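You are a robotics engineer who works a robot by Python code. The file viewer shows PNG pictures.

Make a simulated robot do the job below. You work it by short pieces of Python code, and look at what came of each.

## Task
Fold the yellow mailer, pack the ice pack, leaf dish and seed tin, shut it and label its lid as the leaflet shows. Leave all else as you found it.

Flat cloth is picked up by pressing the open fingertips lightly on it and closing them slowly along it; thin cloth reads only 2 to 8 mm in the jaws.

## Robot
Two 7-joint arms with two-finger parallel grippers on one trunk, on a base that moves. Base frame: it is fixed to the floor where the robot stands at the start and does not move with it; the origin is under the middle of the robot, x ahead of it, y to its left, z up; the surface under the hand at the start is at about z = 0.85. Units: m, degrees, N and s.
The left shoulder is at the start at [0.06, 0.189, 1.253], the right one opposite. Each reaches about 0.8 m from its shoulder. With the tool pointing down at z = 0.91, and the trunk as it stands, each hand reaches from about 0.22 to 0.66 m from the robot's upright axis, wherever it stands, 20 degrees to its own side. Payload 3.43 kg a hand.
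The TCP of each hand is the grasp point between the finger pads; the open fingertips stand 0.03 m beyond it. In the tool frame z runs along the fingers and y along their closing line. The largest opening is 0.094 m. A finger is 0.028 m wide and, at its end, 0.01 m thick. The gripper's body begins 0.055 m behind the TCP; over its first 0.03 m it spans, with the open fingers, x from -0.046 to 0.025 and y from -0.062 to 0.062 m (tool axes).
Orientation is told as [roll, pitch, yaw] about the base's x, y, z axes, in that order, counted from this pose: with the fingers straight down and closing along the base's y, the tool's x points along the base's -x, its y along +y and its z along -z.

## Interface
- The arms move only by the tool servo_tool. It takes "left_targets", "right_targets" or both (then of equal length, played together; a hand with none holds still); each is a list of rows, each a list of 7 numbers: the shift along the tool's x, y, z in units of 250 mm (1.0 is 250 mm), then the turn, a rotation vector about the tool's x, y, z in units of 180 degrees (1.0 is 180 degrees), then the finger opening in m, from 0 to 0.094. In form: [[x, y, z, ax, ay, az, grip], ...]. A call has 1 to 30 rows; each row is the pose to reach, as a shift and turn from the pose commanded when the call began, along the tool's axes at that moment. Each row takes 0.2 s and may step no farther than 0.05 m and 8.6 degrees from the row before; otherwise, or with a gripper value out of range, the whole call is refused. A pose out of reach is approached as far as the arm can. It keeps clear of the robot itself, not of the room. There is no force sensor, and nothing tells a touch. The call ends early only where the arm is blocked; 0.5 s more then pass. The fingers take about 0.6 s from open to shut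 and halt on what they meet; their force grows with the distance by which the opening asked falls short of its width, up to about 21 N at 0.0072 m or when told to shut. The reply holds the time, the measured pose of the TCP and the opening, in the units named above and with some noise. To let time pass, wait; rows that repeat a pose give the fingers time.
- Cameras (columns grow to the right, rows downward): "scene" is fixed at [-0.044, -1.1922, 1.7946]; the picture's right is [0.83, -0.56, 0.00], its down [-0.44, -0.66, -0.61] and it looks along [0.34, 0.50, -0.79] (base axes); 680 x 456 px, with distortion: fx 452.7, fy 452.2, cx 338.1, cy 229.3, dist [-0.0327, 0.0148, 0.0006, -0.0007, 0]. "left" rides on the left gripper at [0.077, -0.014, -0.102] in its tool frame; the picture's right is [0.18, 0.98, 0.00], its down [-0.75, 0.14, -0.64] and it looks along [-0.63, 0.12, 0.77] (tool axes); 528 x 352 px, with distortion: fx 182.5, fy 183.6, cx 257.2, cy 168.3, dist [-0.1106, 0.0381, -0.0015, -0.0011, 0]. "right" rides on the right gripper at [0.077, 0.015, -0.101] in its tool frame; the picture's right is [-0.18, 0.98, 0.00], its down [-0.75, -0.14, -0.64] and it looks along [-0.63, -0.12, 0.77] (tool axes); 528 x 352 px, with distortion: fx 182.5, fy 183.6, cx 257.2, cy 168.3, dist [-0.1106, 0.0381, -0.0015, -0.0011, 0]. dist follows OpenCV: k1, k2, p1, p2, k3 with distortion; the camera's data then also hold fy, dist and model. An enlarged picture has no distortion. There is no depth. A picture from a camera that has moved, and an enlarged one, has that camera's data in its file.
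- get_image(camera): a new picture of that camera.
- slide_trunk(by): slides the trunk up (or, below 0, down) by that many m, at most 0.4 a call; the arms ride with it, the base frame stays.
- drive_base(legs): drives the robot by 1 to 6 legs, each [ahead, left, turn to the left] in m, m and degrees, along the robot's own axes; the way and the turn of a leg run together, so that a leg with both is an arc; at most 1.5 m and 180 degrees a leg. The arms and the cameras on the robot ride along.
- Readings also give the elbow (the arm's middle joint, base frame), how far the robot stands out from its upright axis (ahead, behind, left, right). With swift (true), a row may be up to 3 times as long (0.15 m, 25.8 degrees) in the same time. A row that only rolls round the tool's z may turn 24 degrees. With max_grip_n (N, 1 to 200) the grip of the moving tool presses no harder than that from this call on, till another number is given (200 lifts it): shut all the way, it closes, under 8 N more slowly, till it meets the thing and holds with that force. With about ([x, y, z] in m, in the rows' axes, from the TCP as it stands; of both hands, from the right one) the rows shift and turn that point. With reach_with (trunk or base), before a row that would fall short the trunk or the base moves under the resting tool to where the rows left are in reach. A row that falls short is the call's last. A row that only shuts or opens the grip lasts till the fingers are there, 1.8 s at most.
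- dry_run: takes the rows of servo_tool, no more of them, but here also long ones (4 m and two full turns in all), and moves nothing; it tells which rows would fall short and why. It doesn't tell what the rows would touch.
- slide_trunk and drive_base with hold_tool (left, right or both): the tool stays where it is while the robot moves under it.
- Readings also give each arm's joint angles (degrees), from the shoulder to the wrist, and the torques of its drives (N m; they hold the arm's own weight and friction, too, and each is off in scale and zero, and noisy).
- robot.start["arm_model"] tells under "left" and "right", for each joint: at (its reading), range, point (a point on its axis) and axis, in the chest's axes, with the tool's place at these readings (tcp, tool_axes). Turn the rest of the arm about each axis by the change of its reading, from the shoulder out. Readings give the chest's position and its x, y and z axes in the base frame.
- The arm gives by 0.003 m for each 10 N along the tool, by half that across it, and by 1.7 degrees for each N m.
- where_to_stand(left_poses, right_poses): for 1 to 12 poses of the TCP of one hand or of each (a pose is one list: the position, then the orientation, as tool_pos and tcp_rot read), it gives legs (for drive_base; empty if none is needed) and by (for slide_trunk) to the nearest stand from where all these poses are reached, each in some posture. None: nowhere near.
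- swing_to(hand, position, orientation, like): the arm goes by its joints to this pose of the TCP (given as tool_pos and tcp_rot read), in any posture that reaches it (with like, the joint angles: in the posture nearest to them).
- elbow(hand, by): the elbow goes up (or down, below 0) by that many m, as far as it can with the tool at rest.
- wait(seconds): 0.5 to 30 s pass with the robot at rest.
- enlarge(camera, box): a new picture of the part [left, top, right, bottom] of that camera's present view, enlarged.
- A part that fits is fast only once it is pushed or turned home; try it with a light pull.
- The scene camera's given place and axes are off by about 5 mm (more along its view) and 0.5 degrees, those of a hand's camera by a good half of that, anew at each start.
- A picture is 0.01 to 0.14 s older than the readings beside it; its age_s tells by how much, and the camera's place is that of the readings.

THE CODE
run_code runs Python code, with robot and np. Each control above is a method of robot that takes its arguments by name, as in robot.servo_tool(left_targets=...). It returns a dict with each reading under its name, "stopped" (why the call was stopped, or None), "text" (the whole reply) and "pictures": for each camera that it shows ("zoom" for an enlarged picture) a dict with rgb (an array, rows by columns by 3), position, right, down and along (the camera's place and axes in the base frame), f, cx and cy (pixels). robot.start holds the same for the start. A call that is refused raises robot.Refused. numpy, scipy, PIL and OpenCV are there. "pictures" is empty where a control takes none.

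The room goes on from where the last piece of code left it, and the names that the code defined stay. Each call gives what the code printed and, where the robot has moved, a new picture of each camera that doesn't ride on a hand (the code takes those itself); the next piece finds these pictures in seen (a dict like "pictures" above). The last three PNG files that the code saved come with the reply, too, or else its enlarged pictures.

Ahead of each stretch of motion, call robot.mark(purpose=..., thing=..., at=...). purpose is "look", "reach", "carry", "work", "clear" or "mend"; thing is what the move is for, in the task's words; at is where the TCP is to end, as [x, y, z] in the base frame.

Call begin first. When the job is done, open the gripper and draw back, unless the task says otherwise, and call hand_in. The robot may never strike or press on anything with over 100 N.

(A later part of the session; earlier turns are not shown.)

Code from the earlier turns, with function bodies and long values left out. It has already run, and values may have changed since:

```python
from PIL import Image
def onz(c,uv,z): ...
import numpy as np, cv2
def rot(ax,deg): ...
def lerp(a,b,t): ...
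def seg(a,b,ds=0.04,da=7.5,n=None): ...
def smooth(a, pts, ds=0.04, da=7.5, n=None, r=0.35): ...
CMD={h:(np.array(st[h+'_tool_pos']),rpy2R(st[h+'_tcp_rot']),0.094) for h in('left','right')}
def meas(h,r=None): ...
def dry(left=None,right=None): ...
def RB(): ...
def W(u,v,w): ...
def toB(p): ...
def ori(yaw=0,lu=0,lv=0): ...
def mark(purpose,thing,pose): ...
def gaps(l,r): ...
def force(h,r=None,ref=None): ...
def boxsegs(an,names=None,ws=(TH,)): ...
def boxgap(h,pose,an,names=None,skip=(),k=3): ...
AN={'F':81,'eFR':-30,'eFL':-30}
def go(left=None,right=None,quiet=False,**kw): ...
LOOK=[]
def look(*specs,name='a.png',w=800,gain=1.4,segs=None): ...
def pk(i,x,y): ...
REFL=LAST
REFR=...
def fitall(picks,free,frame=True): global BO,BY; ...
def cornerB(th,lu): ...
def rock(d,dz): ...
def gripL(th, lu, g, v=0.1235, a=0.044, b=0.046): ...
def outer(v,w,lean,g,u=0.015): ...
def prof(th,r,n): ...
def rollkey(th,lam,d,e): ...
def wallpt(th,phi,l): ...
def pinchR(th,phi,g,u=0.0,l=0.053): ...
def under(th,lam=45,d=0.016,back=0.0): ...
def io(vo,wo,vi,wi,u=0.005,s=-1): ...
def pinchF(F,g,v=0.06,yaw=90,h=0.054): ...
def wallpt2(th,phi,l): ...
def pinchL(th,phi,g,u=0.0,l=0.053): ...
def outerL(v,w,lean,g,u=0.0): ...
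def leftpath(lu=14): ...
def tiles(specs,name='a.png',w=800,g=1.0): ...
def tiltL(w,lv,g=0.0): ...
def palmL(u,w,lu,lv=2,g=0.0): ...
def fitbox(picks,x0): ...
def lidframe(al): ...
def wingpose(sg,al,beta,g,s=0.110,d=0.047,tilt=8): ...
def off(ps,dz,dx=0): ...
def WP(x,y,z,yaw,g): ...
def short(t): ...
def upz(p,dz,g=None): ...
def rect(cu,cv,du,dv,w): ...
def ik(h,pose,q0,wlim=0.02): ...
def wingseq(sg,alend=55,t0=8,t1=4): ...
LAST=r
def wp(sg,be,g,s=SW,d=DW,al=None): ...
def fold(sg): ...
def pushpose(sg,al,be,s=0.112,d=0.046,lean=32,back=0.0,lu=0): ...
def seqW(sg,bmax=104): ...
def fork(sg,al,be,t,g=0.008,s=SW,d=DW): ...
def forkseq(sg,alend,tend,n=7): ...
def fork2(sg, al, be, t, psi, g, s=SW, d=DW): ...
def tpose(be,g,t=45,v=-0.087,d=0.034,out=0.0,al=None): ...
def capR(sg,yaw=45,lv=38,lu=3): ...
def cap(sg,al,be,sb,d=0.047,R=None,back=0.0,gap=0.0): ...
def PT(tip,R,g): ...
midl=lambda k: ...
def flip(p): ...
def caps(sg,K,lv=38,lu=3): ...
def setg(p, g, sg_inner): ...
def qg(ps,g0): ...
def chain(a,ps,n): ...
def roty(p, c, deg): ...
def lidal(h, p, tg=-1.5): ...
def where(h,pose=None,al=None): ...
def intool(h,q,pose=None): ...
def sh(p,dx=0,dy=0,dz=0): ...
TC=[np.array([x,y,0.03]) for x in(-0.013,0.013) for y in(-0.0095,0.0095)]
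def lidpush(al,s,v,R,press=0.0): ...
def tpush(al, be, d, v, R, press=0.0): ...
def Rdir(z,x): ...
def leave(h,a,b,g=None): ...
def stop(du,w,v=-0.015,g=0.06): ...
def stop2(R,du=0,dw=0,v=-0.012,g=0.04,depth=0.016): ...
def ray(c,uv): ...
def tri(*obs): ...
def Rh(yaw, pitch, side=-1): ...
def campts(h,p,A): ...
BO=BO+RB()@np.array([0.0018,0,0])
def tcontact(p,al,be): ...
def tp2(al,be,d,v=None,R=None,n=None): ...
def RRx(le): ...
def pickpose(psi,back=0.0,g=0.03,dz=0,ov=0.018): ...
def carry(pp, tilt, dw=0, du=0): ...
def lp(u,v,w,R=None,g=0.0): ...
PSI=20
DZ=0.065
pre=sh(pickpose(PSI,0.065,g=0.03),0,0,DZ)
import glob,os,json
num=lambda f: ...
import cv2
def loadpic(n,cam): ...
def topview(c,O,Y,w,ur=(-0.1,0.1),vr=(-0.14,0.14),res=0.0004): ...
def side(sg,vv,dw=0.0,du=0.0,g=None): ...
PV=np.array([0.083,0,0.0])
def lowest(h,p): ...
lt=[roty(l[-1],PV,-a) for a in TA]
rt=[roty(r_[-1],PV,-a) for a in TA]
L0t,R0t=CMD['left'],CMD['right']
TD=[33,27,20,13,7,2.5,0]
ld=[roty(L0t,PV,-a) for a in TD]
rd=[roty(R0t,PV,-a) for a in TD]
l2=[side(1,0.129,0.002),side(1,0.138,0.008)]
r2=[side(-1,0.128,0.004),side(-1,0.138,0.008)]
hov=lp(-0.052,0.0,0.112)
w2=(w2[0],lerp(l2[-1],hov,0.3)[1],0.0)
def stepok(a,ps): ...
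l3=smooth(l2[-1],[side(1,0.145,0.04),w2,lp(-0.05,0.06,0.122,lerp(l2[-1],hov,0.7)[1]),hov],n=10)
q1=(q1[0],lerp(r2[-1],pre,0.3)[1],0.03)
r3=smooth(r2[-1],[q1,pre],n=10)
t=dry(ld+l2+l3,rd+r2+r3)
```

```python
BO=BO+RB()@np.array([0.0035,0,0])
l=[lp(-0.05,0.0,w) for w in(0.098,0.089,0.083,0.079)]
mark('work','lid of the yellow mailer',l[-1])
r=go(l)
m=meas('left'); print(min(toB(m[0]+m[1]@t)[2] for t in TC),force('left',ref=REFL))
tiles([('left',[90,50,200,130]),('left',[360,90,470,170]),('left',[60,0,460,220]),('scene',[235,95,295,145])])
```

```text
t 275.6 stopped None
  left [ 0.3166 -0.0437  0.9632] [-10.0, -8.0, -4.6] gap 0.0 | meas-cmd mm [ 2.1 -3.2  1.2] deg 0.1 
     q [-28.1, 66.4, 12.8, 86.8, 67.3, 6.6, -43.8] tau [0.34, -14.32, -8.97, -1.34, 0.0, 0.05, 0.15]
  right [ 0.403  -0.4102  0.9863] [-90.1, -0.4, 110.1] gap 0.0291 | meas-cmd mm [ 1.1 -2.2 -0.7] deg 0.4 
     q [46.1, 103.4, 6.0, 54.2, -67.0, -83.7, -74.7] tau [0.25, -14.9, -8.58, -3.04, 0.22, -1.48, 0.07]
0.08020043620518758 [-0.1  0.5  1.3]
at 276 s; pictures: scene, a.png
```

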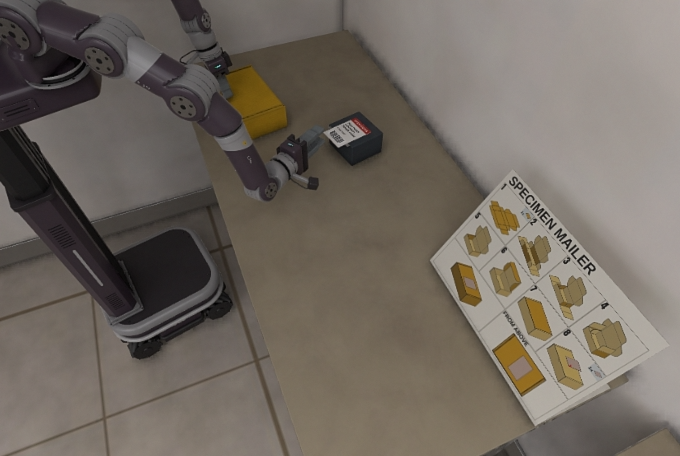

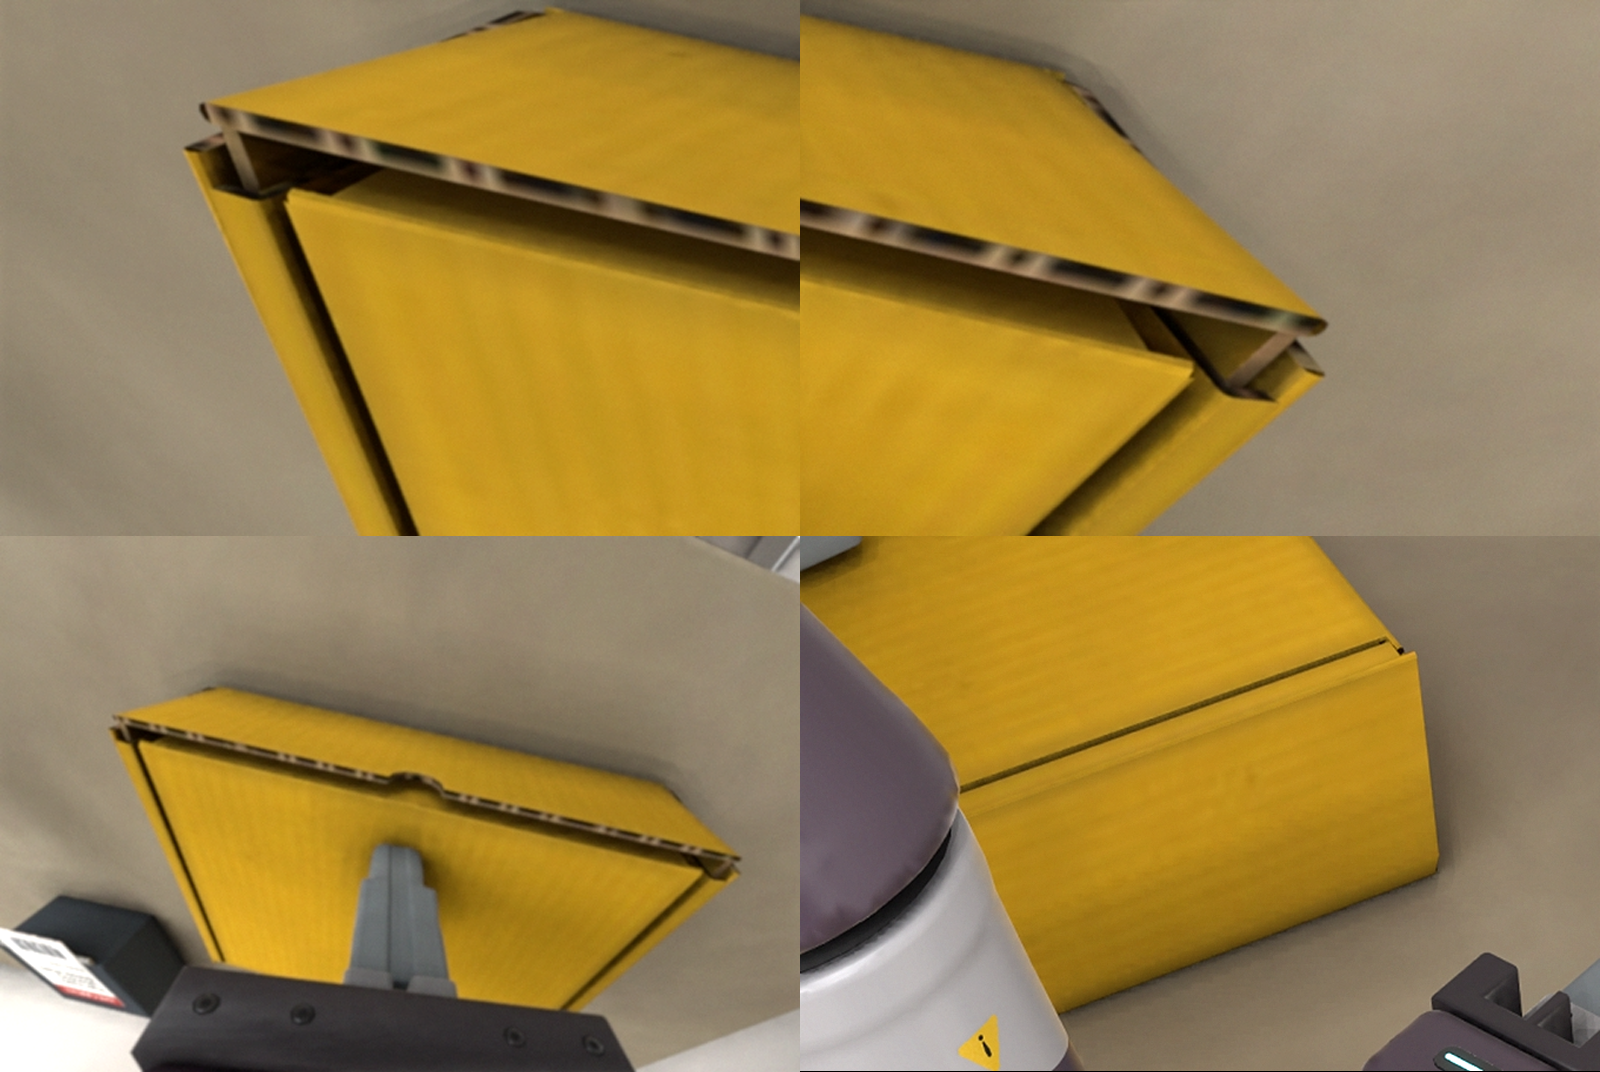

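```python
RLl=ori(0,12,-25)
mark('work','lid of the yellow mailer',lp(-0.05,0,0.0755))
r=go([lp(-0.05,0.0,0.0755)],quiet=True)
m=meas('left'); print(min(toB(m[0]+m[1]@t)[2] for t in TC),force('left',ref=REFL))
wait_=lp(0.015,0.06,0.125,RLl)
l=smooth(CMD['left'],[lp(-0.048,0.003,0.097),wait_],ds=0.03)
mark('clear','lid of the yellow mailer',wait_)
r=go(l,quiet=True)
M0={h:meas(h) for h in CMD}
mark('reach','label',sh(CMD['right'],0,0,-DZ))
r=robot.slide_trunk(by=-DZ,hold_tool='left'); LAST.update(r)
print(r['stopped'],r['chest position'])
for h in CMD:
    m=meas(h); print(h,((m[0]-M0[h][0])*1000).round(1),((m[0]-CMD[h][0])*1000).round(1))
look(('scene',[300,100,390,190]),('scene',[205,60,305,150]),('left',[60,0,460,220]),('right',[200,0,400,160]))
```

```text
0.07710043620518758 [-0.3  1.4  3.7]
None [-0.1274, -0.0018, 1.2911]
left [-0.7  1.2  0.5] [-0.3 -1.2 -0. ]
right [ -0.7   1.  -64.8] [  0.3  -1.2 -65.5]
at 280 s; pictures: scene, a.png
```

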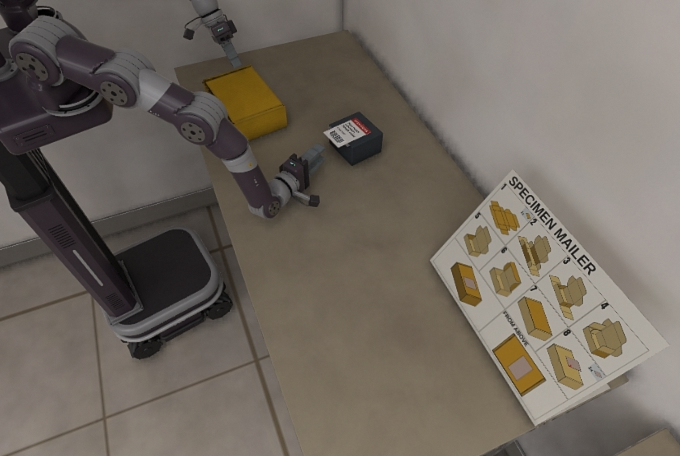

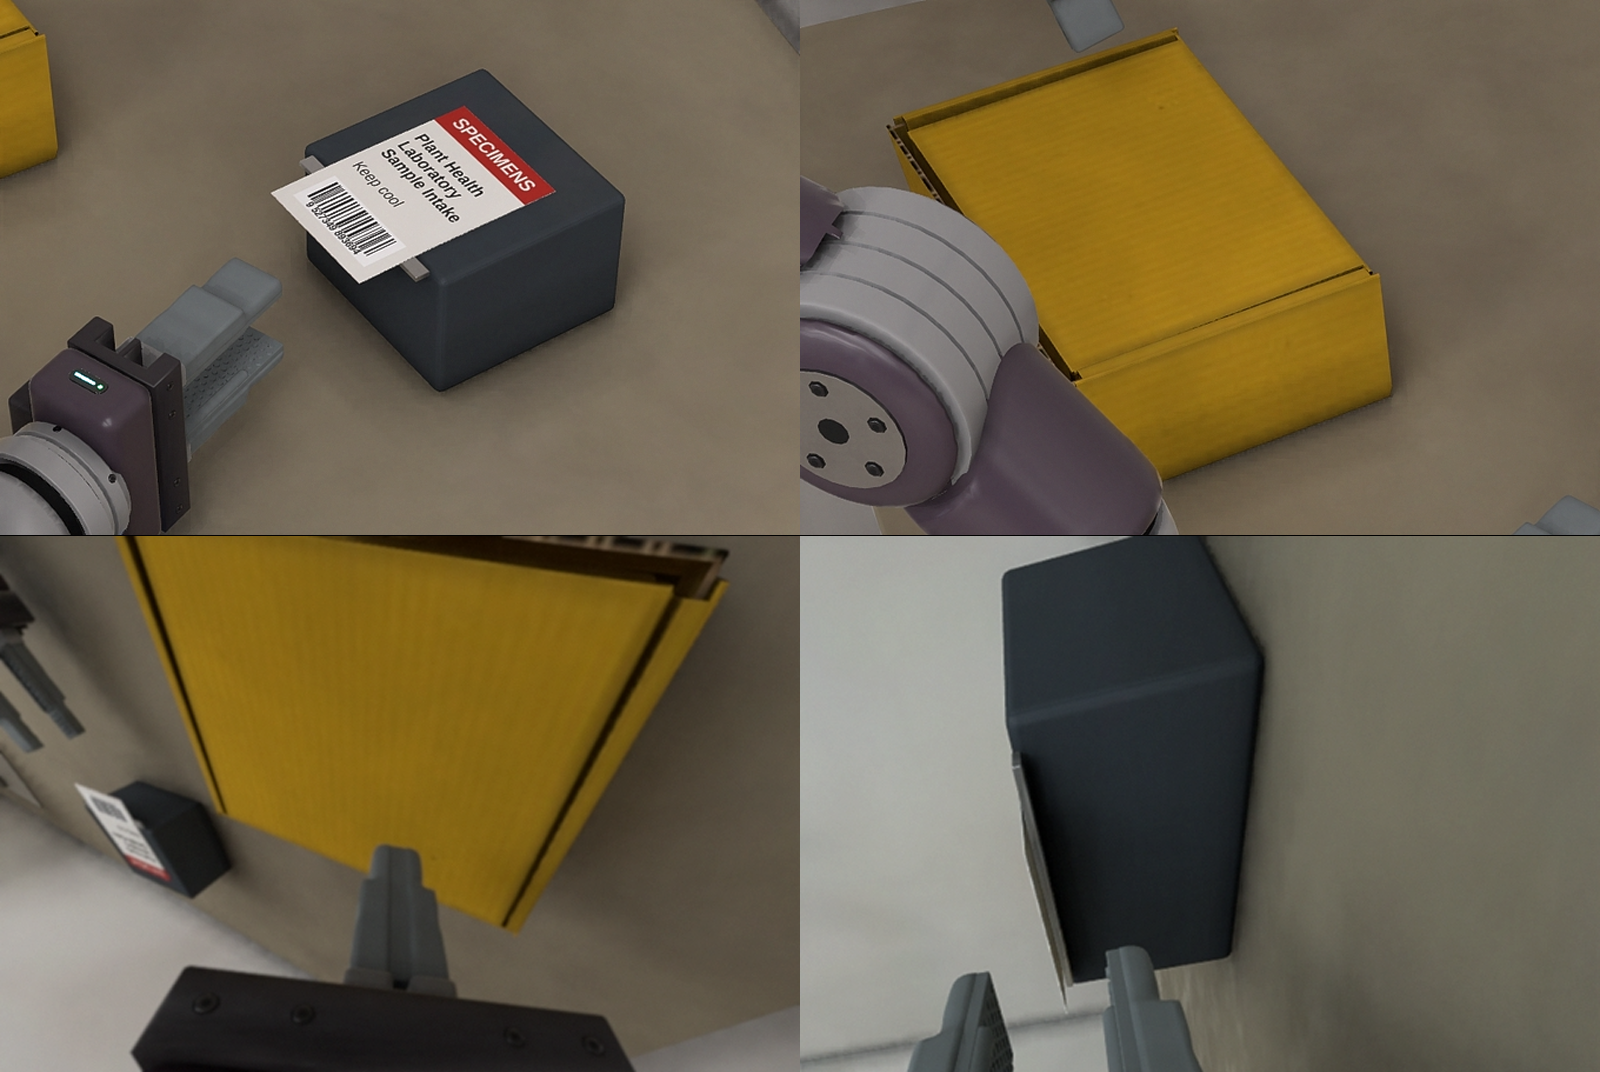

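```python
CMD['right']=sh(CMD['right'],0,0,-DZ)
fr=sorted(glob.glob('pics/*_right.png'),key=num)[-1]; print(fr)
cp=loadpic(num(fr),'right'); print(cp['position'],cp.keys())
tiles([('right',[230,40,310,130]),('scene',[318,112,376,156])])
z=LOOK[0][0]; print(z['position'],z['rgb'].shape)
crop=cp['rgb'][10:140,270:340]; big=cv2.resize(np.clip(crop*1.3,0,255).astype('u1'),None,fx=8,fy=8,interpolation=cv2.INTER_CUBIC)
Image.fromarray(big).save('b.png')
```

```text
pics/1461_right.png
[ 0.33180193 -0.52077567  0.96982225] dict_keys(['position', 'right', 'down', 'along', 'f', 'cx', 'cy', 'fy', 'dist', 'model', 'age_s', 'rgb'])
[ 0.33150618 -0.51967957  0.90572326] (354, 528, 3)
at 280 s; pictures: a.png, b.png
```

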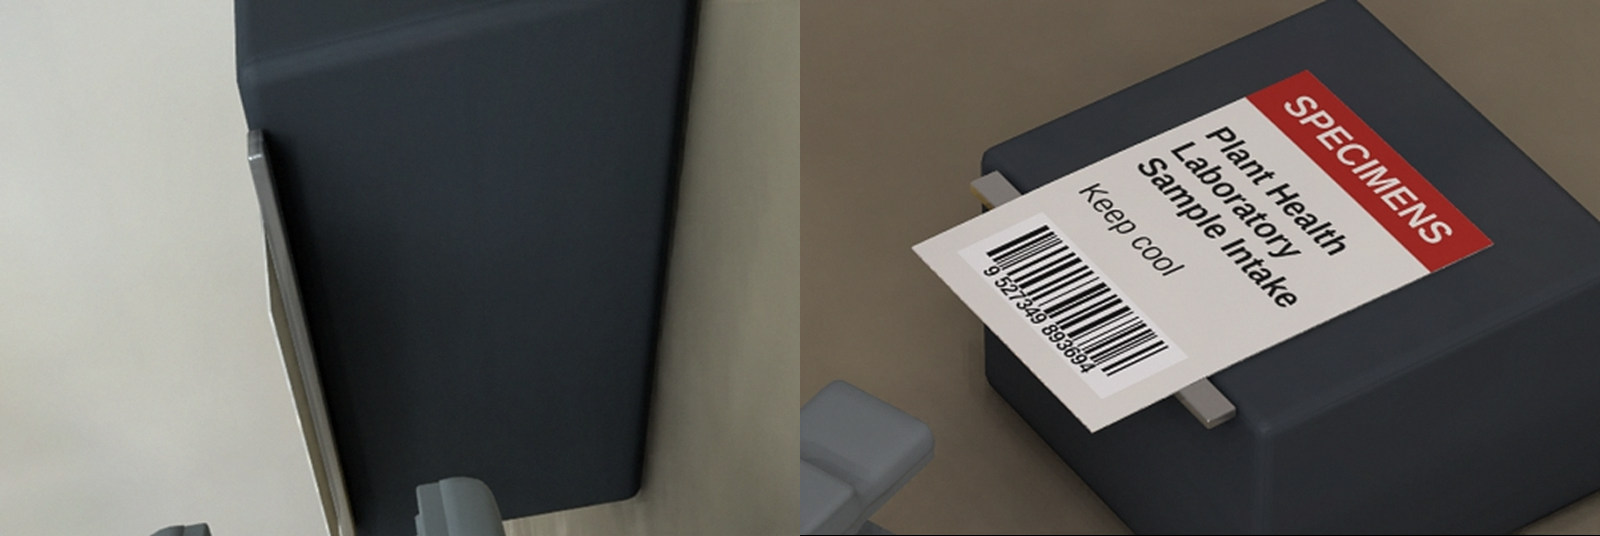

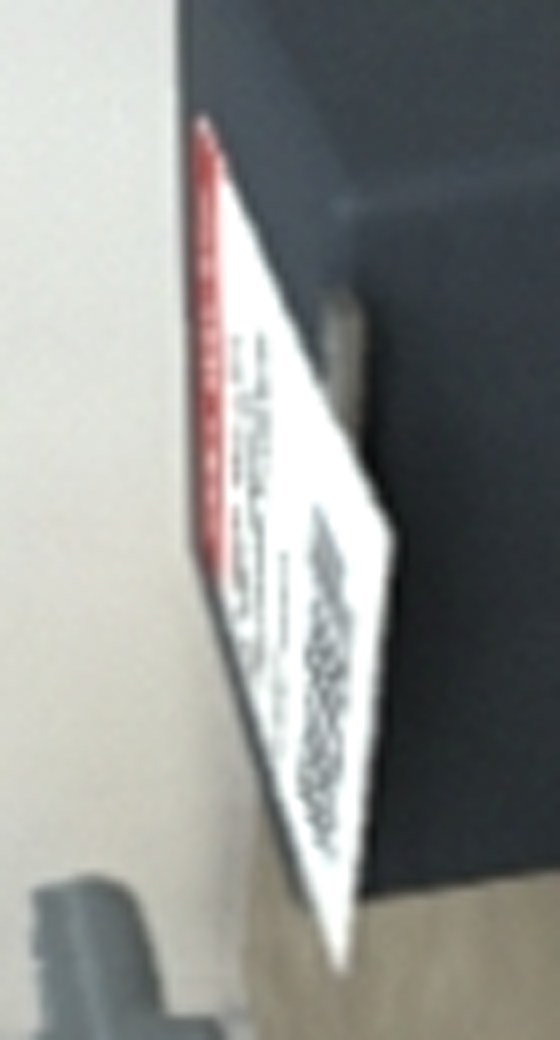

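```python
bp=lambda x,y:(cp,np.array([270+(x+0.5)/8-0.5,10+(y+0.5)/8-0.5]))
def ray(c,uv):
    o=np.array(c['position']); uv=np.array(uv,float)
    if 'dist' in c and c.get('dist') is not None and np.any(c['dist']):
        K_=np.array([[c['f'],0,c['cx']],[0,c.get('fy',c['f']),c['cy']],[0,0,1.]]); x,y=cv2.undistortPoints(uv.reshape(1,1,2),K_,np.array(c['dist'],float)).ravel()
    else: x,y=(uv-[c['cx'],c['cy']])/c['f']
    d=np.array(c['along'])+x*np.array(c['right'])+y*np.array(c['down']); return o,d/np.linalg.norm(d)
print('nr hand',tri(bp(396,535),pk(0,271,315)),'all',tri(bp(396,535),pk(0,271,315),pk(1,1091,432)))
print('nl',tri(bp(344,980),pk(1,911,247)))
print('fr',tri(bp(203,112),pk(1,1494,245)))
print('bar',tri(pk(0,252,160),pk(1,1210,422)))
o,d=ray(*pk(0,271,315)); print('z at x=.478',o+d*(0.478-o[0])/d[0])
for z_ in(0.92,0.922):
    print(z_,[onz(*pk(1,*a),z_).round(4).ravel()[:2] for a in((911,247),(1091,432),(1307,70),(1494,245),(1210,422))],[ (lambda o,d:(o+d*(z_-o[2])/d[2]).round(4)[:2])(*ray(*bp(*a))) for a in((344,980),(396,535),(203,112))])
m=meas('right'); print('tip',m[0]+m[1][:,2]*0.03, CMD['right'][0]+CMD['right'][1][:,2]*0.03)
```

```text
nr hand (array([ 0.47434237, -0.41732674,  0.92496135]), [np.float64(1.2), np.float64(1.2)]) all (array([ 0.47636659, -0.4159415 ,  0.92485788]), [np.float64(1.3), np.float64(1.4), np.float64(0.2)])
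nl (array([ 0.47664109, -0.34115664,  0.92550198]), [np.float64(0.6), np.float64(0.6)])
fr (array([ 0.59007617, -0.4168758 ,  0.92571114]), [np.float64(0.4), np.float64(0.4)])
bar (array([ 0.50099822, -0.42675063,  0.92455582]), [np.float64(1.0), np.float64(1.0)])
z at x=.478 [ 0.478      -0.41313761  0.92552653]
0.92 [array([ 0.4796, -0.3352]), array([ 0.4796, -0.4115]), array([ 0.5944, -0.3347]), array([ 0.5944, -0.4112]), array([ 0.5041, -0.4239])] [array([ 0.4947, -0.3198]), array([ 0.491 , -0.4069]), array([ 0.6221, -0.4044])]
0.922 [array([ 0.4784, -0.3372]), array([ 0.4784, -0.4133]), array([ 0.5929, -0.3366]), array([ 0.5929, -0.413 ]), array([ 0.5029, -0.4257])] [array([ 0.4882, -0.3279]), array([ 0.4846, -0.4115]), array([ 0.6105, -0.4091])]
tip [ 0.43037291 -0.39889057  0.92155236] [ 0.4301317  -0.39773131  0.922     ]
at 280 s; pictures: none, as the robot has not moved
```

```python
LN=np.array([0.4765,-0.3775,0.9245])
pp=pickpose(PSI,0,g=0.02,ov=0.0185)
r_=[lerp(CMD['right'],pp,f) for f in(0.35,0.68,0.9,1.0)]; r_=[(p[0],p[1],g) for p,g in zip(r_,(0.026,0.022,0.022,0.022))]
t=dry(None,r_); print(t)
mark('reach','label',pp)
r=go(None,r_)
tiles([('right',[200,60,340,180]),('scene',[310,112,376,162])])
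```

```text
every row is in reach
t 281.8 stopped None
  left [0.3827 0.0208 1.0081] [-25.0, -12.1, -4.5] gap 0.0 | meas-cmd mm [-0.2 -1.2 -0.4] deg 0.2 
     q [-10.5, 49.4, 18.5, 87.3, 68.6, 25.5, -60.2] tau [0.72, -14.09, -10.17, -2.62, 0.26, 0.31, 0.07]
  right [ 0.4638 -0.3899  0.9245] [-90.1, -0.4, 110.1] gap 0.0224 | meas-cmd mm [ 1.8 -2.1  0. ] deg 0.4 
     q [38.5, 109.8, -2.6, 48.6, -60.8, -77.9, -68.7] tau [0.07, -16.05, -9.2, -3.58, 0.35, -1.43, 0.06]
at 282 s; pictures: scene, a.png
```

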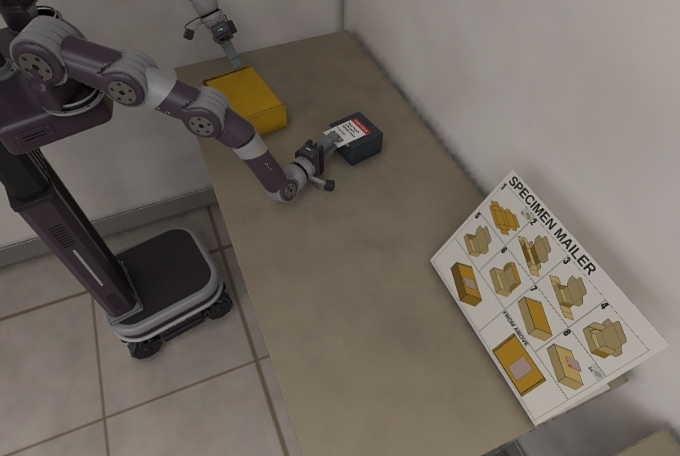

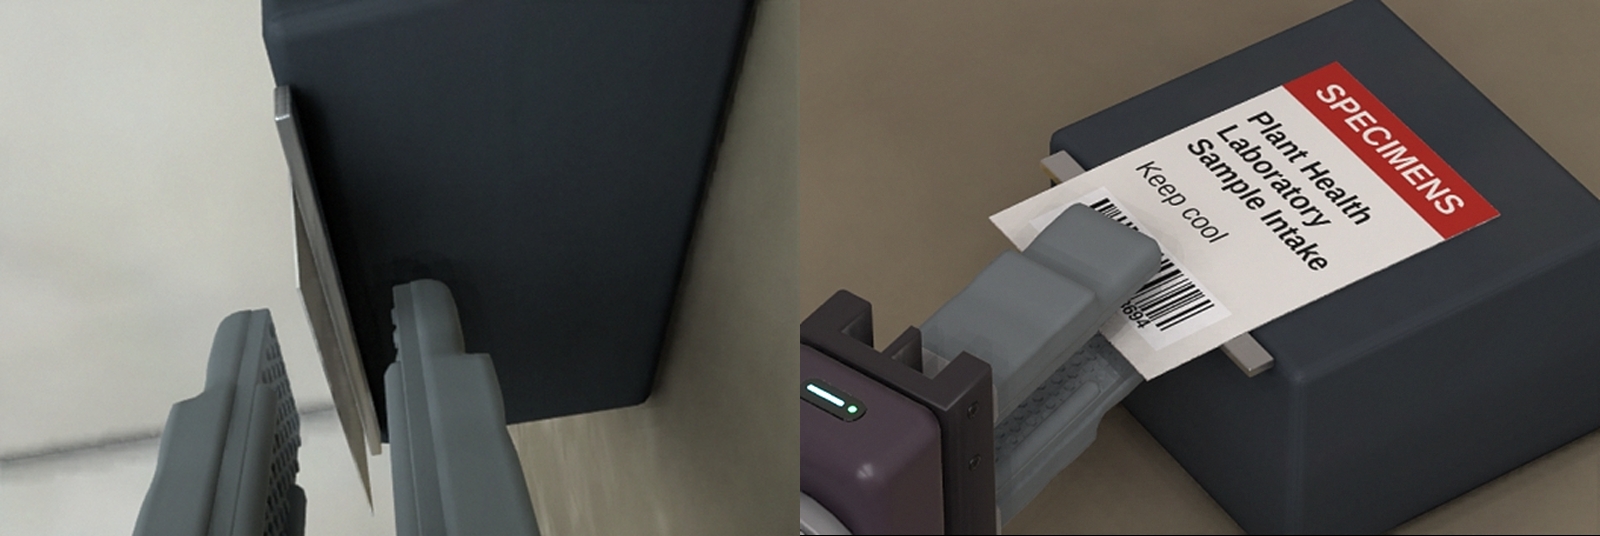

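```python
p=CMD['right']; pc=(p[0],p[1],0.0)
mark('reach','label',pc)
r=go(None,[pc],quiet=True); print(LAST['right_finger_gap'])
PG=meas('right'); PGc=pc
r_=[sh(pc,-0.002,0,0.003),sh(pc,-0.006,0,0.009),sh(pc,-0.012,0,0.018)]
mark('work','label',r_[-1])
r=go(None,r_); print(force('right',ref=REFR))
tiles([('right',[160,0,400,180]),('scene',[305,100,385,165])])
```

```text
0.0005
t 283.5 stopped None
  left [0.382  0.0204 1.0079] [-25.0, -12.1, -4.5] gap 0.0 | meas-cmd mm [-0.9 -1.6 -0.6] deg 0.2 
     q [-10.5, 49.5, 18.4, 87.3, 68.6, 25.5, -60.1] tau [0.45, -14.4, -10.12, -2.69, 0.33, 0.29, 0.04]
  right [ 0.4513 -0.3891  0.9418] [-90.0, -0.3, 110.0] gap 0.0005 | meas-cmd mm [ 1.3 -1.3 -0.7] deg 0.3 
     q [39.5, 102.4, 0.7, 57.7, -60.9, -80.6, -73.2] tau [-0.16, -16.05, -8.98, -3.01, 0.21, -1.47, 0.03]
[ 1.5 -0.7 -2.8]
at 283 s; pictures: scene, a.png
```

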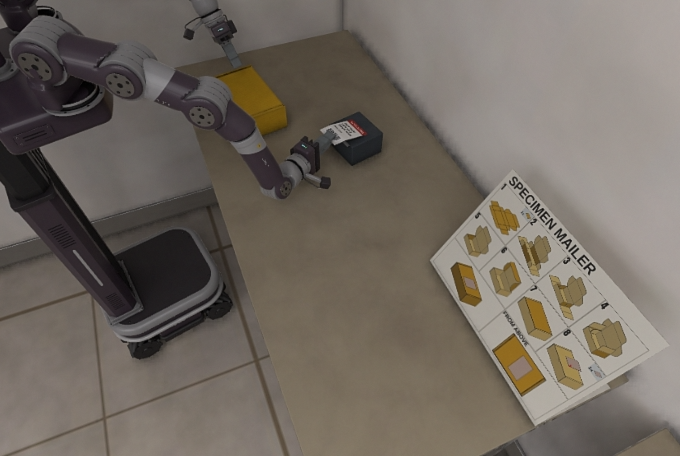

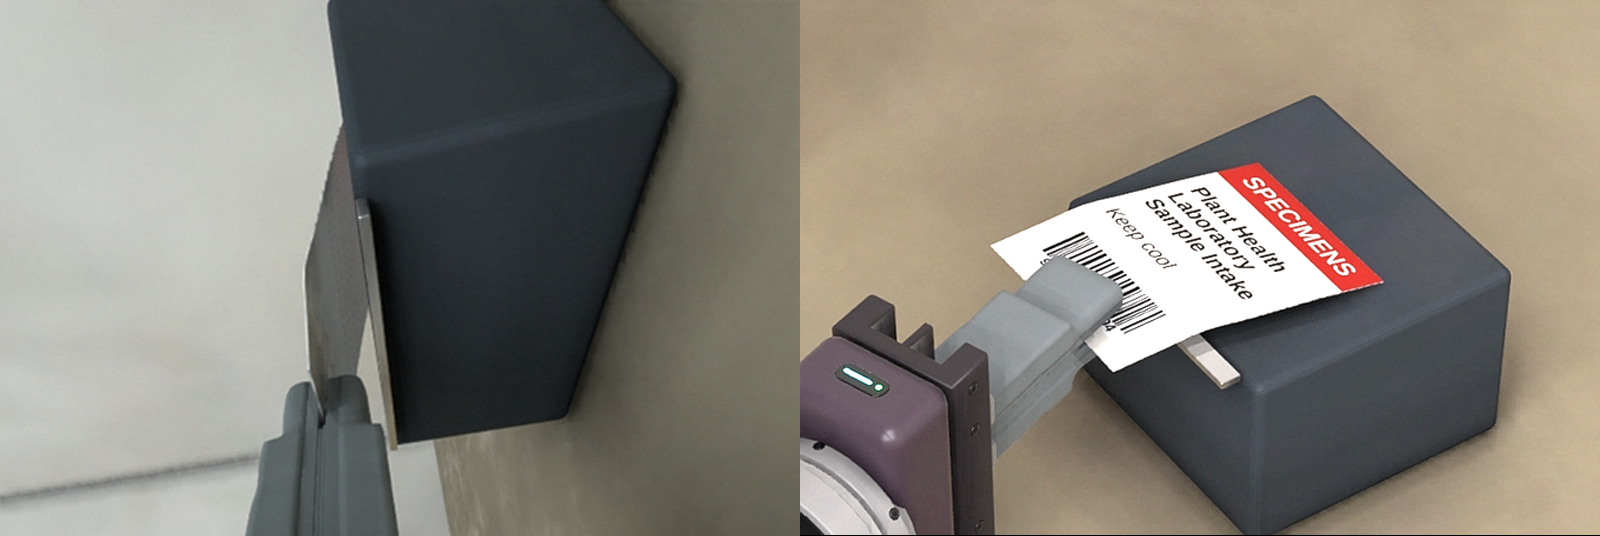

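```python
p=CMD['right']
r_=[sh(p,-0.008,0,0.014),sh(p,-0.022,0.008,0.032),sh(p,-0.042,0.028,0.046),sh(p,-0.066,0.056,0.054),sh(p,-0.085,0.085,0.056)]
print(dry(None,r_))
mark('carry','label',r_[-1])
r=go(None,r_)
tiles([('right',[160,0,400,180]),('scene',[262,75,362,165]),('left',[0,20,260,200])])
```

```text
every row is in reach
t 284.9 stopped None
  left [0.3817 0.0207 1.008 ] [-25.0, -12.1, -4.5] gap 0.0 | meas-cmd mm [-1.2 -1.3 -0.5] deg 0.2 
     q [-10.5, 49.5, 18.4, 87.3, 68.5, 25.5, -60.0] tau [0.57, -14.24, -10.04, -2.77, 0.35, 0.32, 0.08]
  right [ 0.3657 -0.3041  0.999 ] [-90.0, -0.3, 109.9] gap 0.0005 | meas-cmd mm [ 0.7 -1.3  0.5] deg 0.3 
     q [37.4, 78.5, 17.6, 92.6, -57.6, -94.7, -97.1] tau [0.28, -13.39, -6.66, -1.15, -0.29, -1.55, -0.01]
at 285 s; pictures: scene, a.png
```

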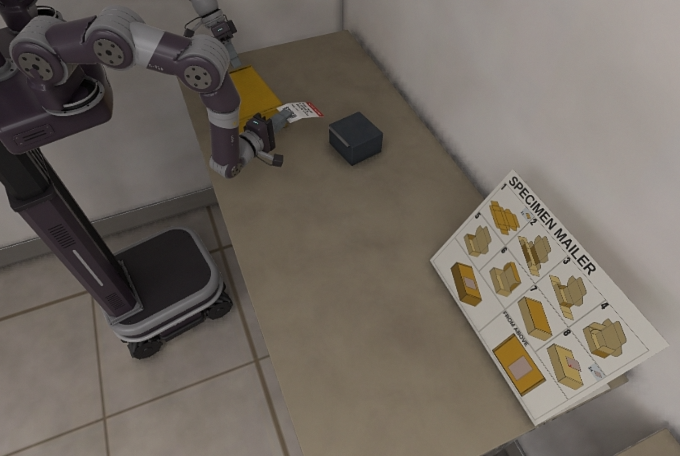

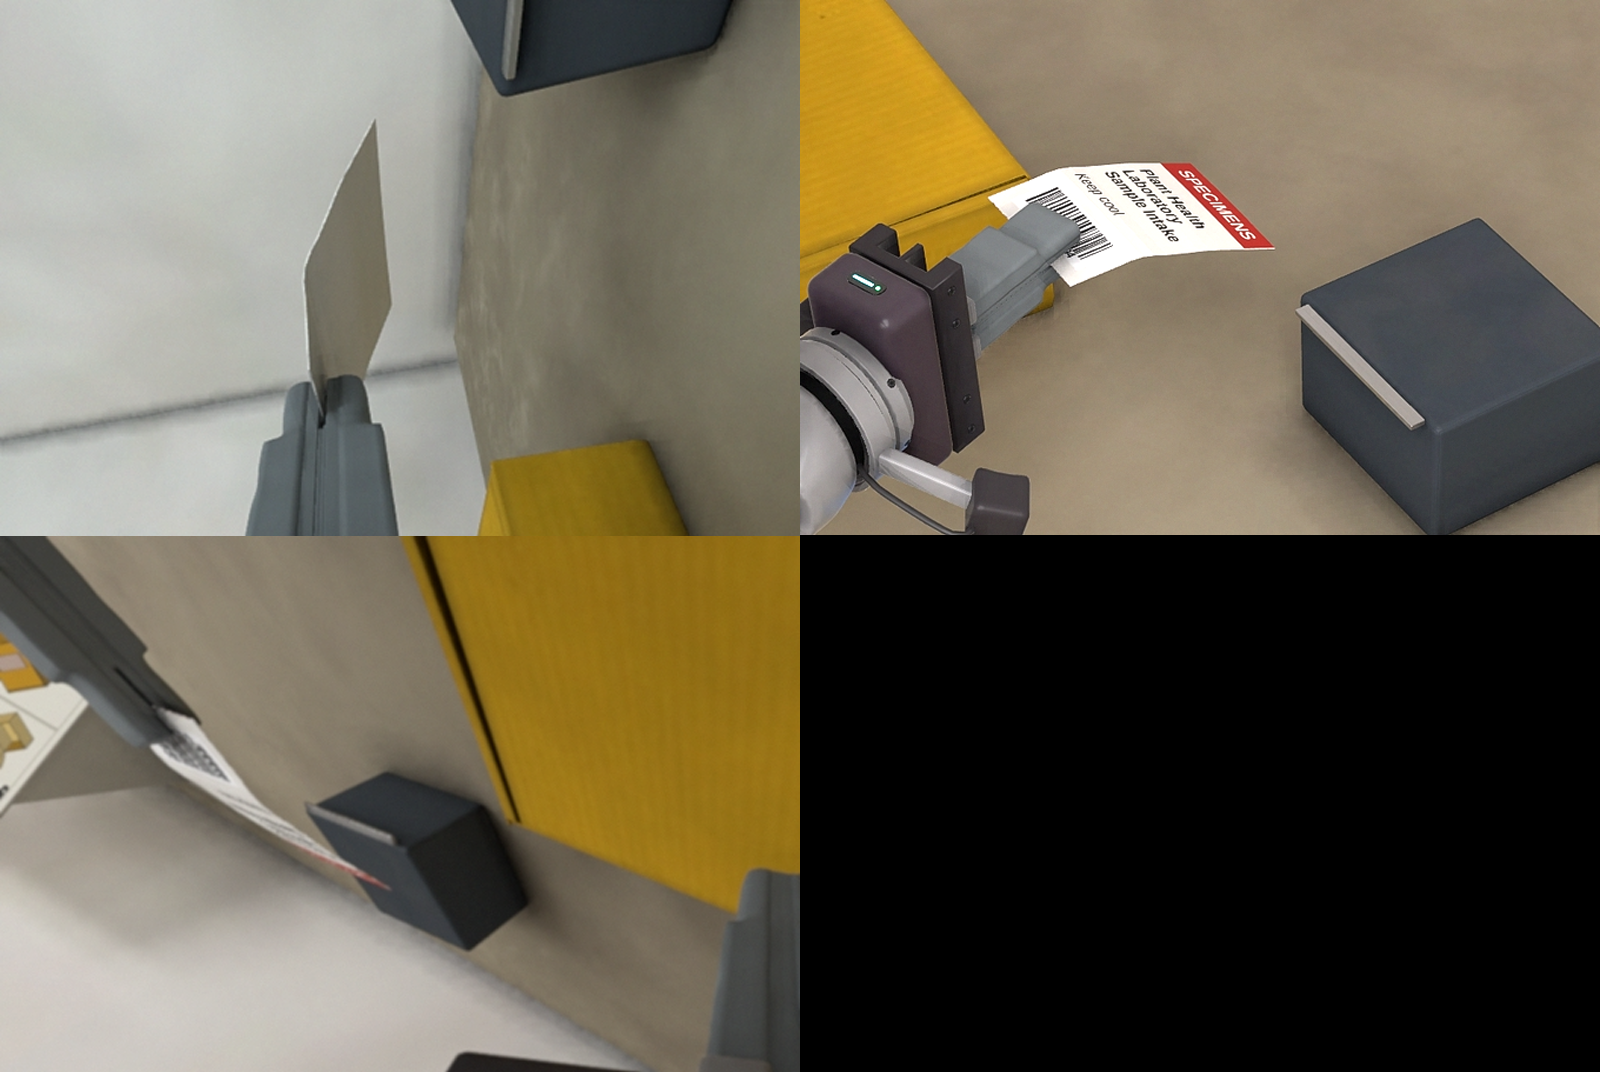

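```python
m=meas('right'); tipw=m[0]+m[1][:,2]*0.03
pts={'fr':tri(pk(0,375,119),pk(1,1275,248)),'fl':tri(pk(0,392,302),pk(1,1192,163),pk(2,392,889)),'nr':tri(pk(0,323,418),pk(1,1071,286)),'c1':tri(pk(0,304,266),pk(1,1130,260))}
for k,(x,e) in pts.items(): print(k,x.round(4),(x-tipw).round(4),e)
print('nl',onz(*pk(1,988,197),pts['nr'][0][2]).round(4)-tipw, 'flat model near mid', (LN-(PG[0]+PG[1][:,2]*0.03)).round(4))
tiles([('left',[60,0,460,220]),('left',[300,0,500,130]),('scene',[235,60,295,140]),('right',[270,120,400,200])])
```

```text
fr [ 0.4885 -0.3306  0.9698] [ 0.0946 -0.0367 -0.0292] [np.float64(0.4), np.float64(0.4)]
fl [ 0.4896 -0.2556  0.9701] [ 0.0956  0.0383 -0.0289] [np.float64(0.1), np.float64(0.1), np.float64(0.1)]
nr [ 0.3781 -0.3238  0.9948] [-0.0158 -0.0299 -0.0042] [np.float64(5.5), np.float64(5.5)]
c1 [ 0.4121 -0.3328  0.9971] [ 0.0182 -0.0389 -0.0019] [np.float64(2.0), np.float64(2.0)]
nl [[-0.01260864  0.04138861 -0.0042    ]] flat model near mid [-0.0149 -0.0005 -0.0003]
at 285 s; pictures: a.png
```

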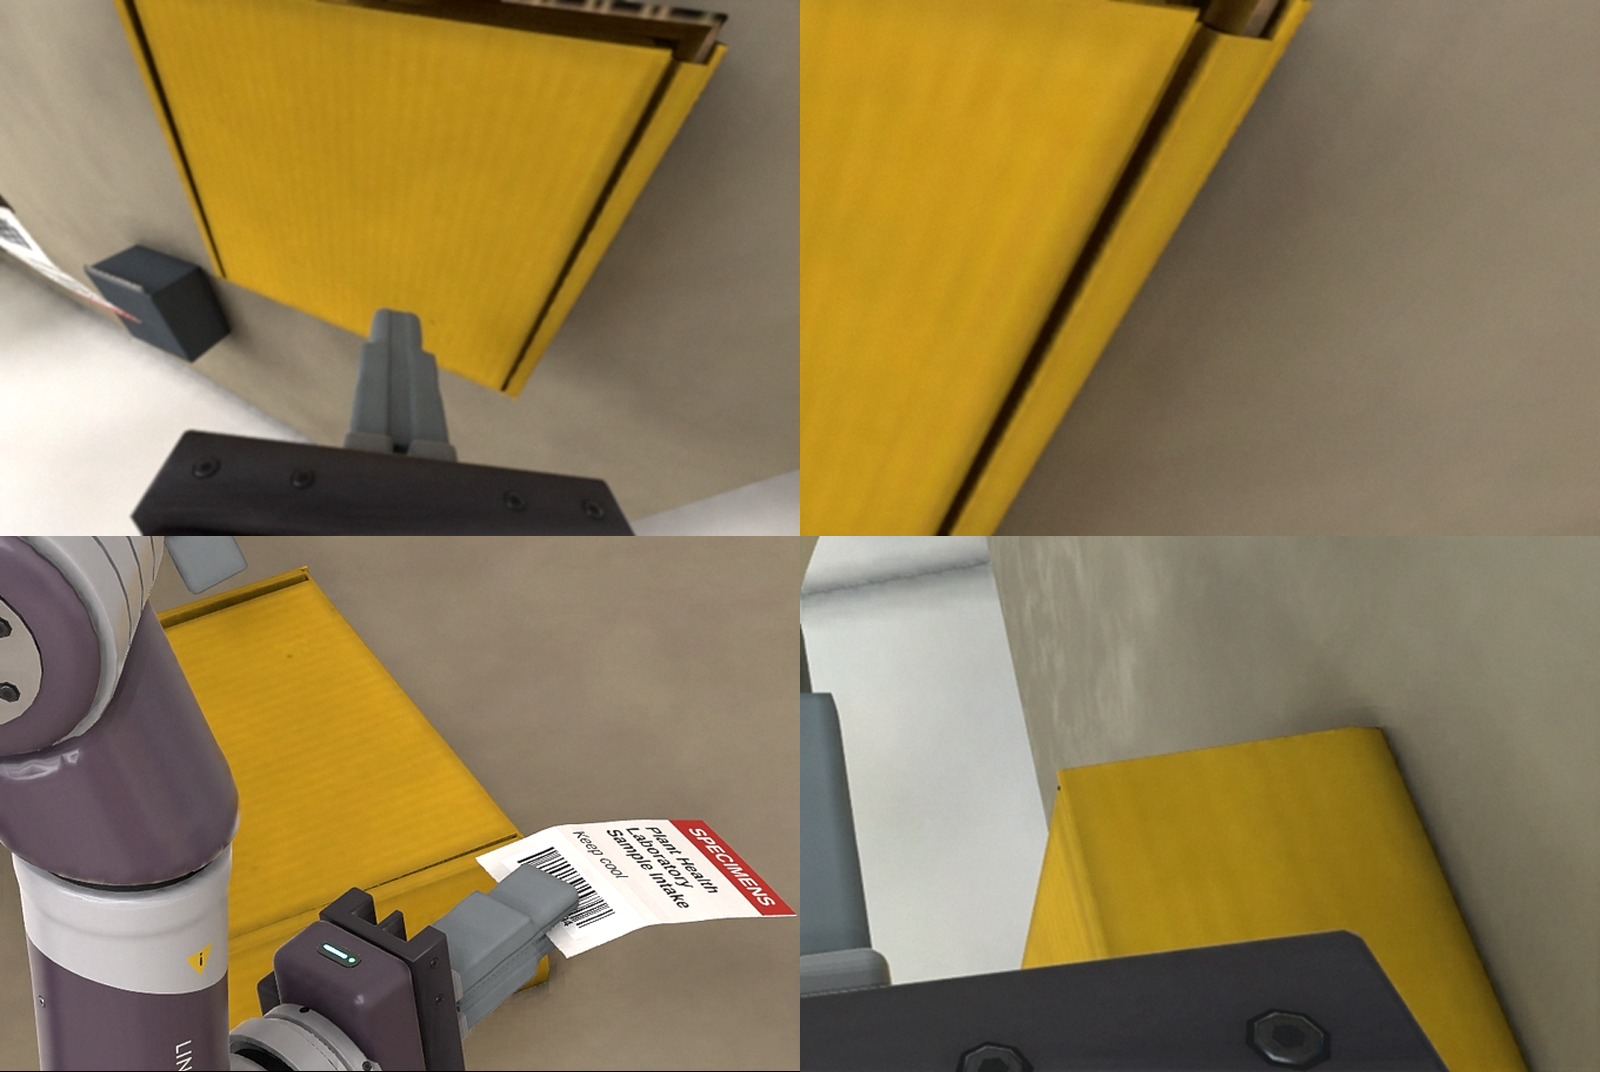

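```python
picks=[(*pk(0,726,46),'oL',(-0.0825,0.2028)),(*pk(0,516,398),'oL',(0.0825,0.2028)),(*pk(0,217,276),'oR',(0.0825,-0.2028)),(*pk(0,670,49),'lid',(0.3172,0.1155)),(*pk(2,306,567),'oL',(0.0825,0.2028)),(*pk(3,1059,771),'oR',(0.0825,-0.2028)),(*pk(3,1383,728),'oR',(0.0825,-0.1246)),(*pk(2,518,834),'lid',(0.1585,-0.1155))]
AN['lid']=88.3; fitall(picks,['lid'],frame=True); print(180-AN['B']-AN['lid'])
print('oL back',toB(tri(pk(0,516,398),pk(2,306,567))[0]),'oR back',toB(tri(pk(0,217,276),pk(3,1059,771))[0]))
Rc=CMD['right'][1]; FAR=np.array([0.0951,0.0008,-0.029]); YL=-0.4
def lab(u_tip,w_tip,pitch=0,g=0.0,v=-0.0194):
    Q=RB()@rot('y',pitch)@rot('z',-YL); R=Q@Rc
    return (W(u_tip,v-0.0003,w_tip)-R[:,2]*0.03,R,g)
hv=lab(-0.0386,0.122)
r_=smooth(CMD['right'],[lab(-0.03,0.142,v=-0.09),hv],ds=0.03)
RL1=ori(0,10,-20); lw=lp(0.04,0.02,0.128,RL1)
l=seg(CMD['left'],lw,n=len(r_))
fin=lab(-0.0412,0.0945,6)
t=dry(l+[lw,lp(0.043,-0.019,0.10,RL1),lp(0.043,-0.019,0.077,RL1),lp(0.043,-0.019,0.077,RL1)],r_+[fin,fin,fin,(fin[0]-fin[1][:,2]*0.03,fin[1],0.006)]); print(len(r_),t,gaps(l,r_),gaps([lp(0.043,-0.019,0.077,RL1)],[fin]))
print(boxgap('right',fin,AN,['lid','F','sR','oR'],k=4))
```

```text
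frame [ 0.3687 -0.0482  0.8503] -3.43 {'lid': 94.3} res mm [-10.2  -2.4  -5.    0.4   2.5   3.    0.5   0.9   0.8  -0.9  -2.7   3.7
  -5.3   1.9  -1.7   1.2]
-7.0
oL back [0.08279197 0.12663288 0.07679862] oR back [ 0.08205357 -0.12803901  0.07815127]
10 every row is in reach (np.float64(0.0708), 'f-t', 9) (np.float64(0.0531), 'cam', 0)
[(6.6, 'F', 'f+b'), (18.8, 'lid', 'f+t'), (45.9, 'oR', 'cam'), (50.0, 'sR', 'cam')]
at 285 s; pictures: scene
```

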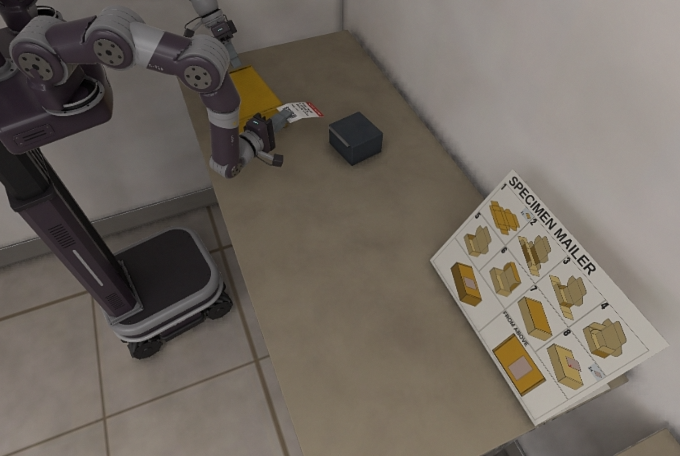

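```python
AN['lid']=180-AN['B']+0.8; BY=-3.6; BO=BO+RB()@np.array([0,-0.0007,0])
hv=lab(-0.0386,0.120)
r_=smooth(CMD['right'],[lab(-0.03,0.142,v=-0.09),hv],ds=0.03)
lw=lp(0.04,0.03,0.128,RL1); l=seg(CMD['left'],lw,n=len(r_))
t=dry(l,r_); print(t)
mark('carry','label',hv)
r=go(l,r_)
tgt=[(0.0572,0.0184),(0.0572,-0.0572),(-0.0572,-0.0572),(-0.0572,0.0184)]
print(type(boxsegs(AN,['lid'])),np.array(boxsegs(AN,['lid'])).shape)
tiles([('left',[60,0,460,220]),('scene',[205,60,305,145]),('right',[160,0,400,180])])
```

```text
every row is in reach
t 287.9 stopped None
  left [ 0.4055 -0.0107  1.0105] [-20.2, -10.1, -3.3] gap 0.0 | meas-cmd mm [-0.7  0.2 -1. ] deg 0.2 
     q [-16.0, 54.5, 13.4, 79.9, 45.7, 24.8, -29.8] tau [0.63, -14.84, -10.98, -3.25, 0.23, 0.06, 0.09]
  right [ 0.3005 -0.0744  0.9719] [-90.0, -0.1, 106.8] gap 0.0005 | meas-cmd mm [0.3 0.4 1.6] deg 0.1 
     q [-17.8, 64.1, 63.7, 73.4, 1.1, -111.3, -89.5] tau [0.31, -10.57, -4.07, -0.32, -0.11, -1.52, 0.03]
<class 'list'> (4, 2, 3)
at 288 s; pictures: scene, a.png
```

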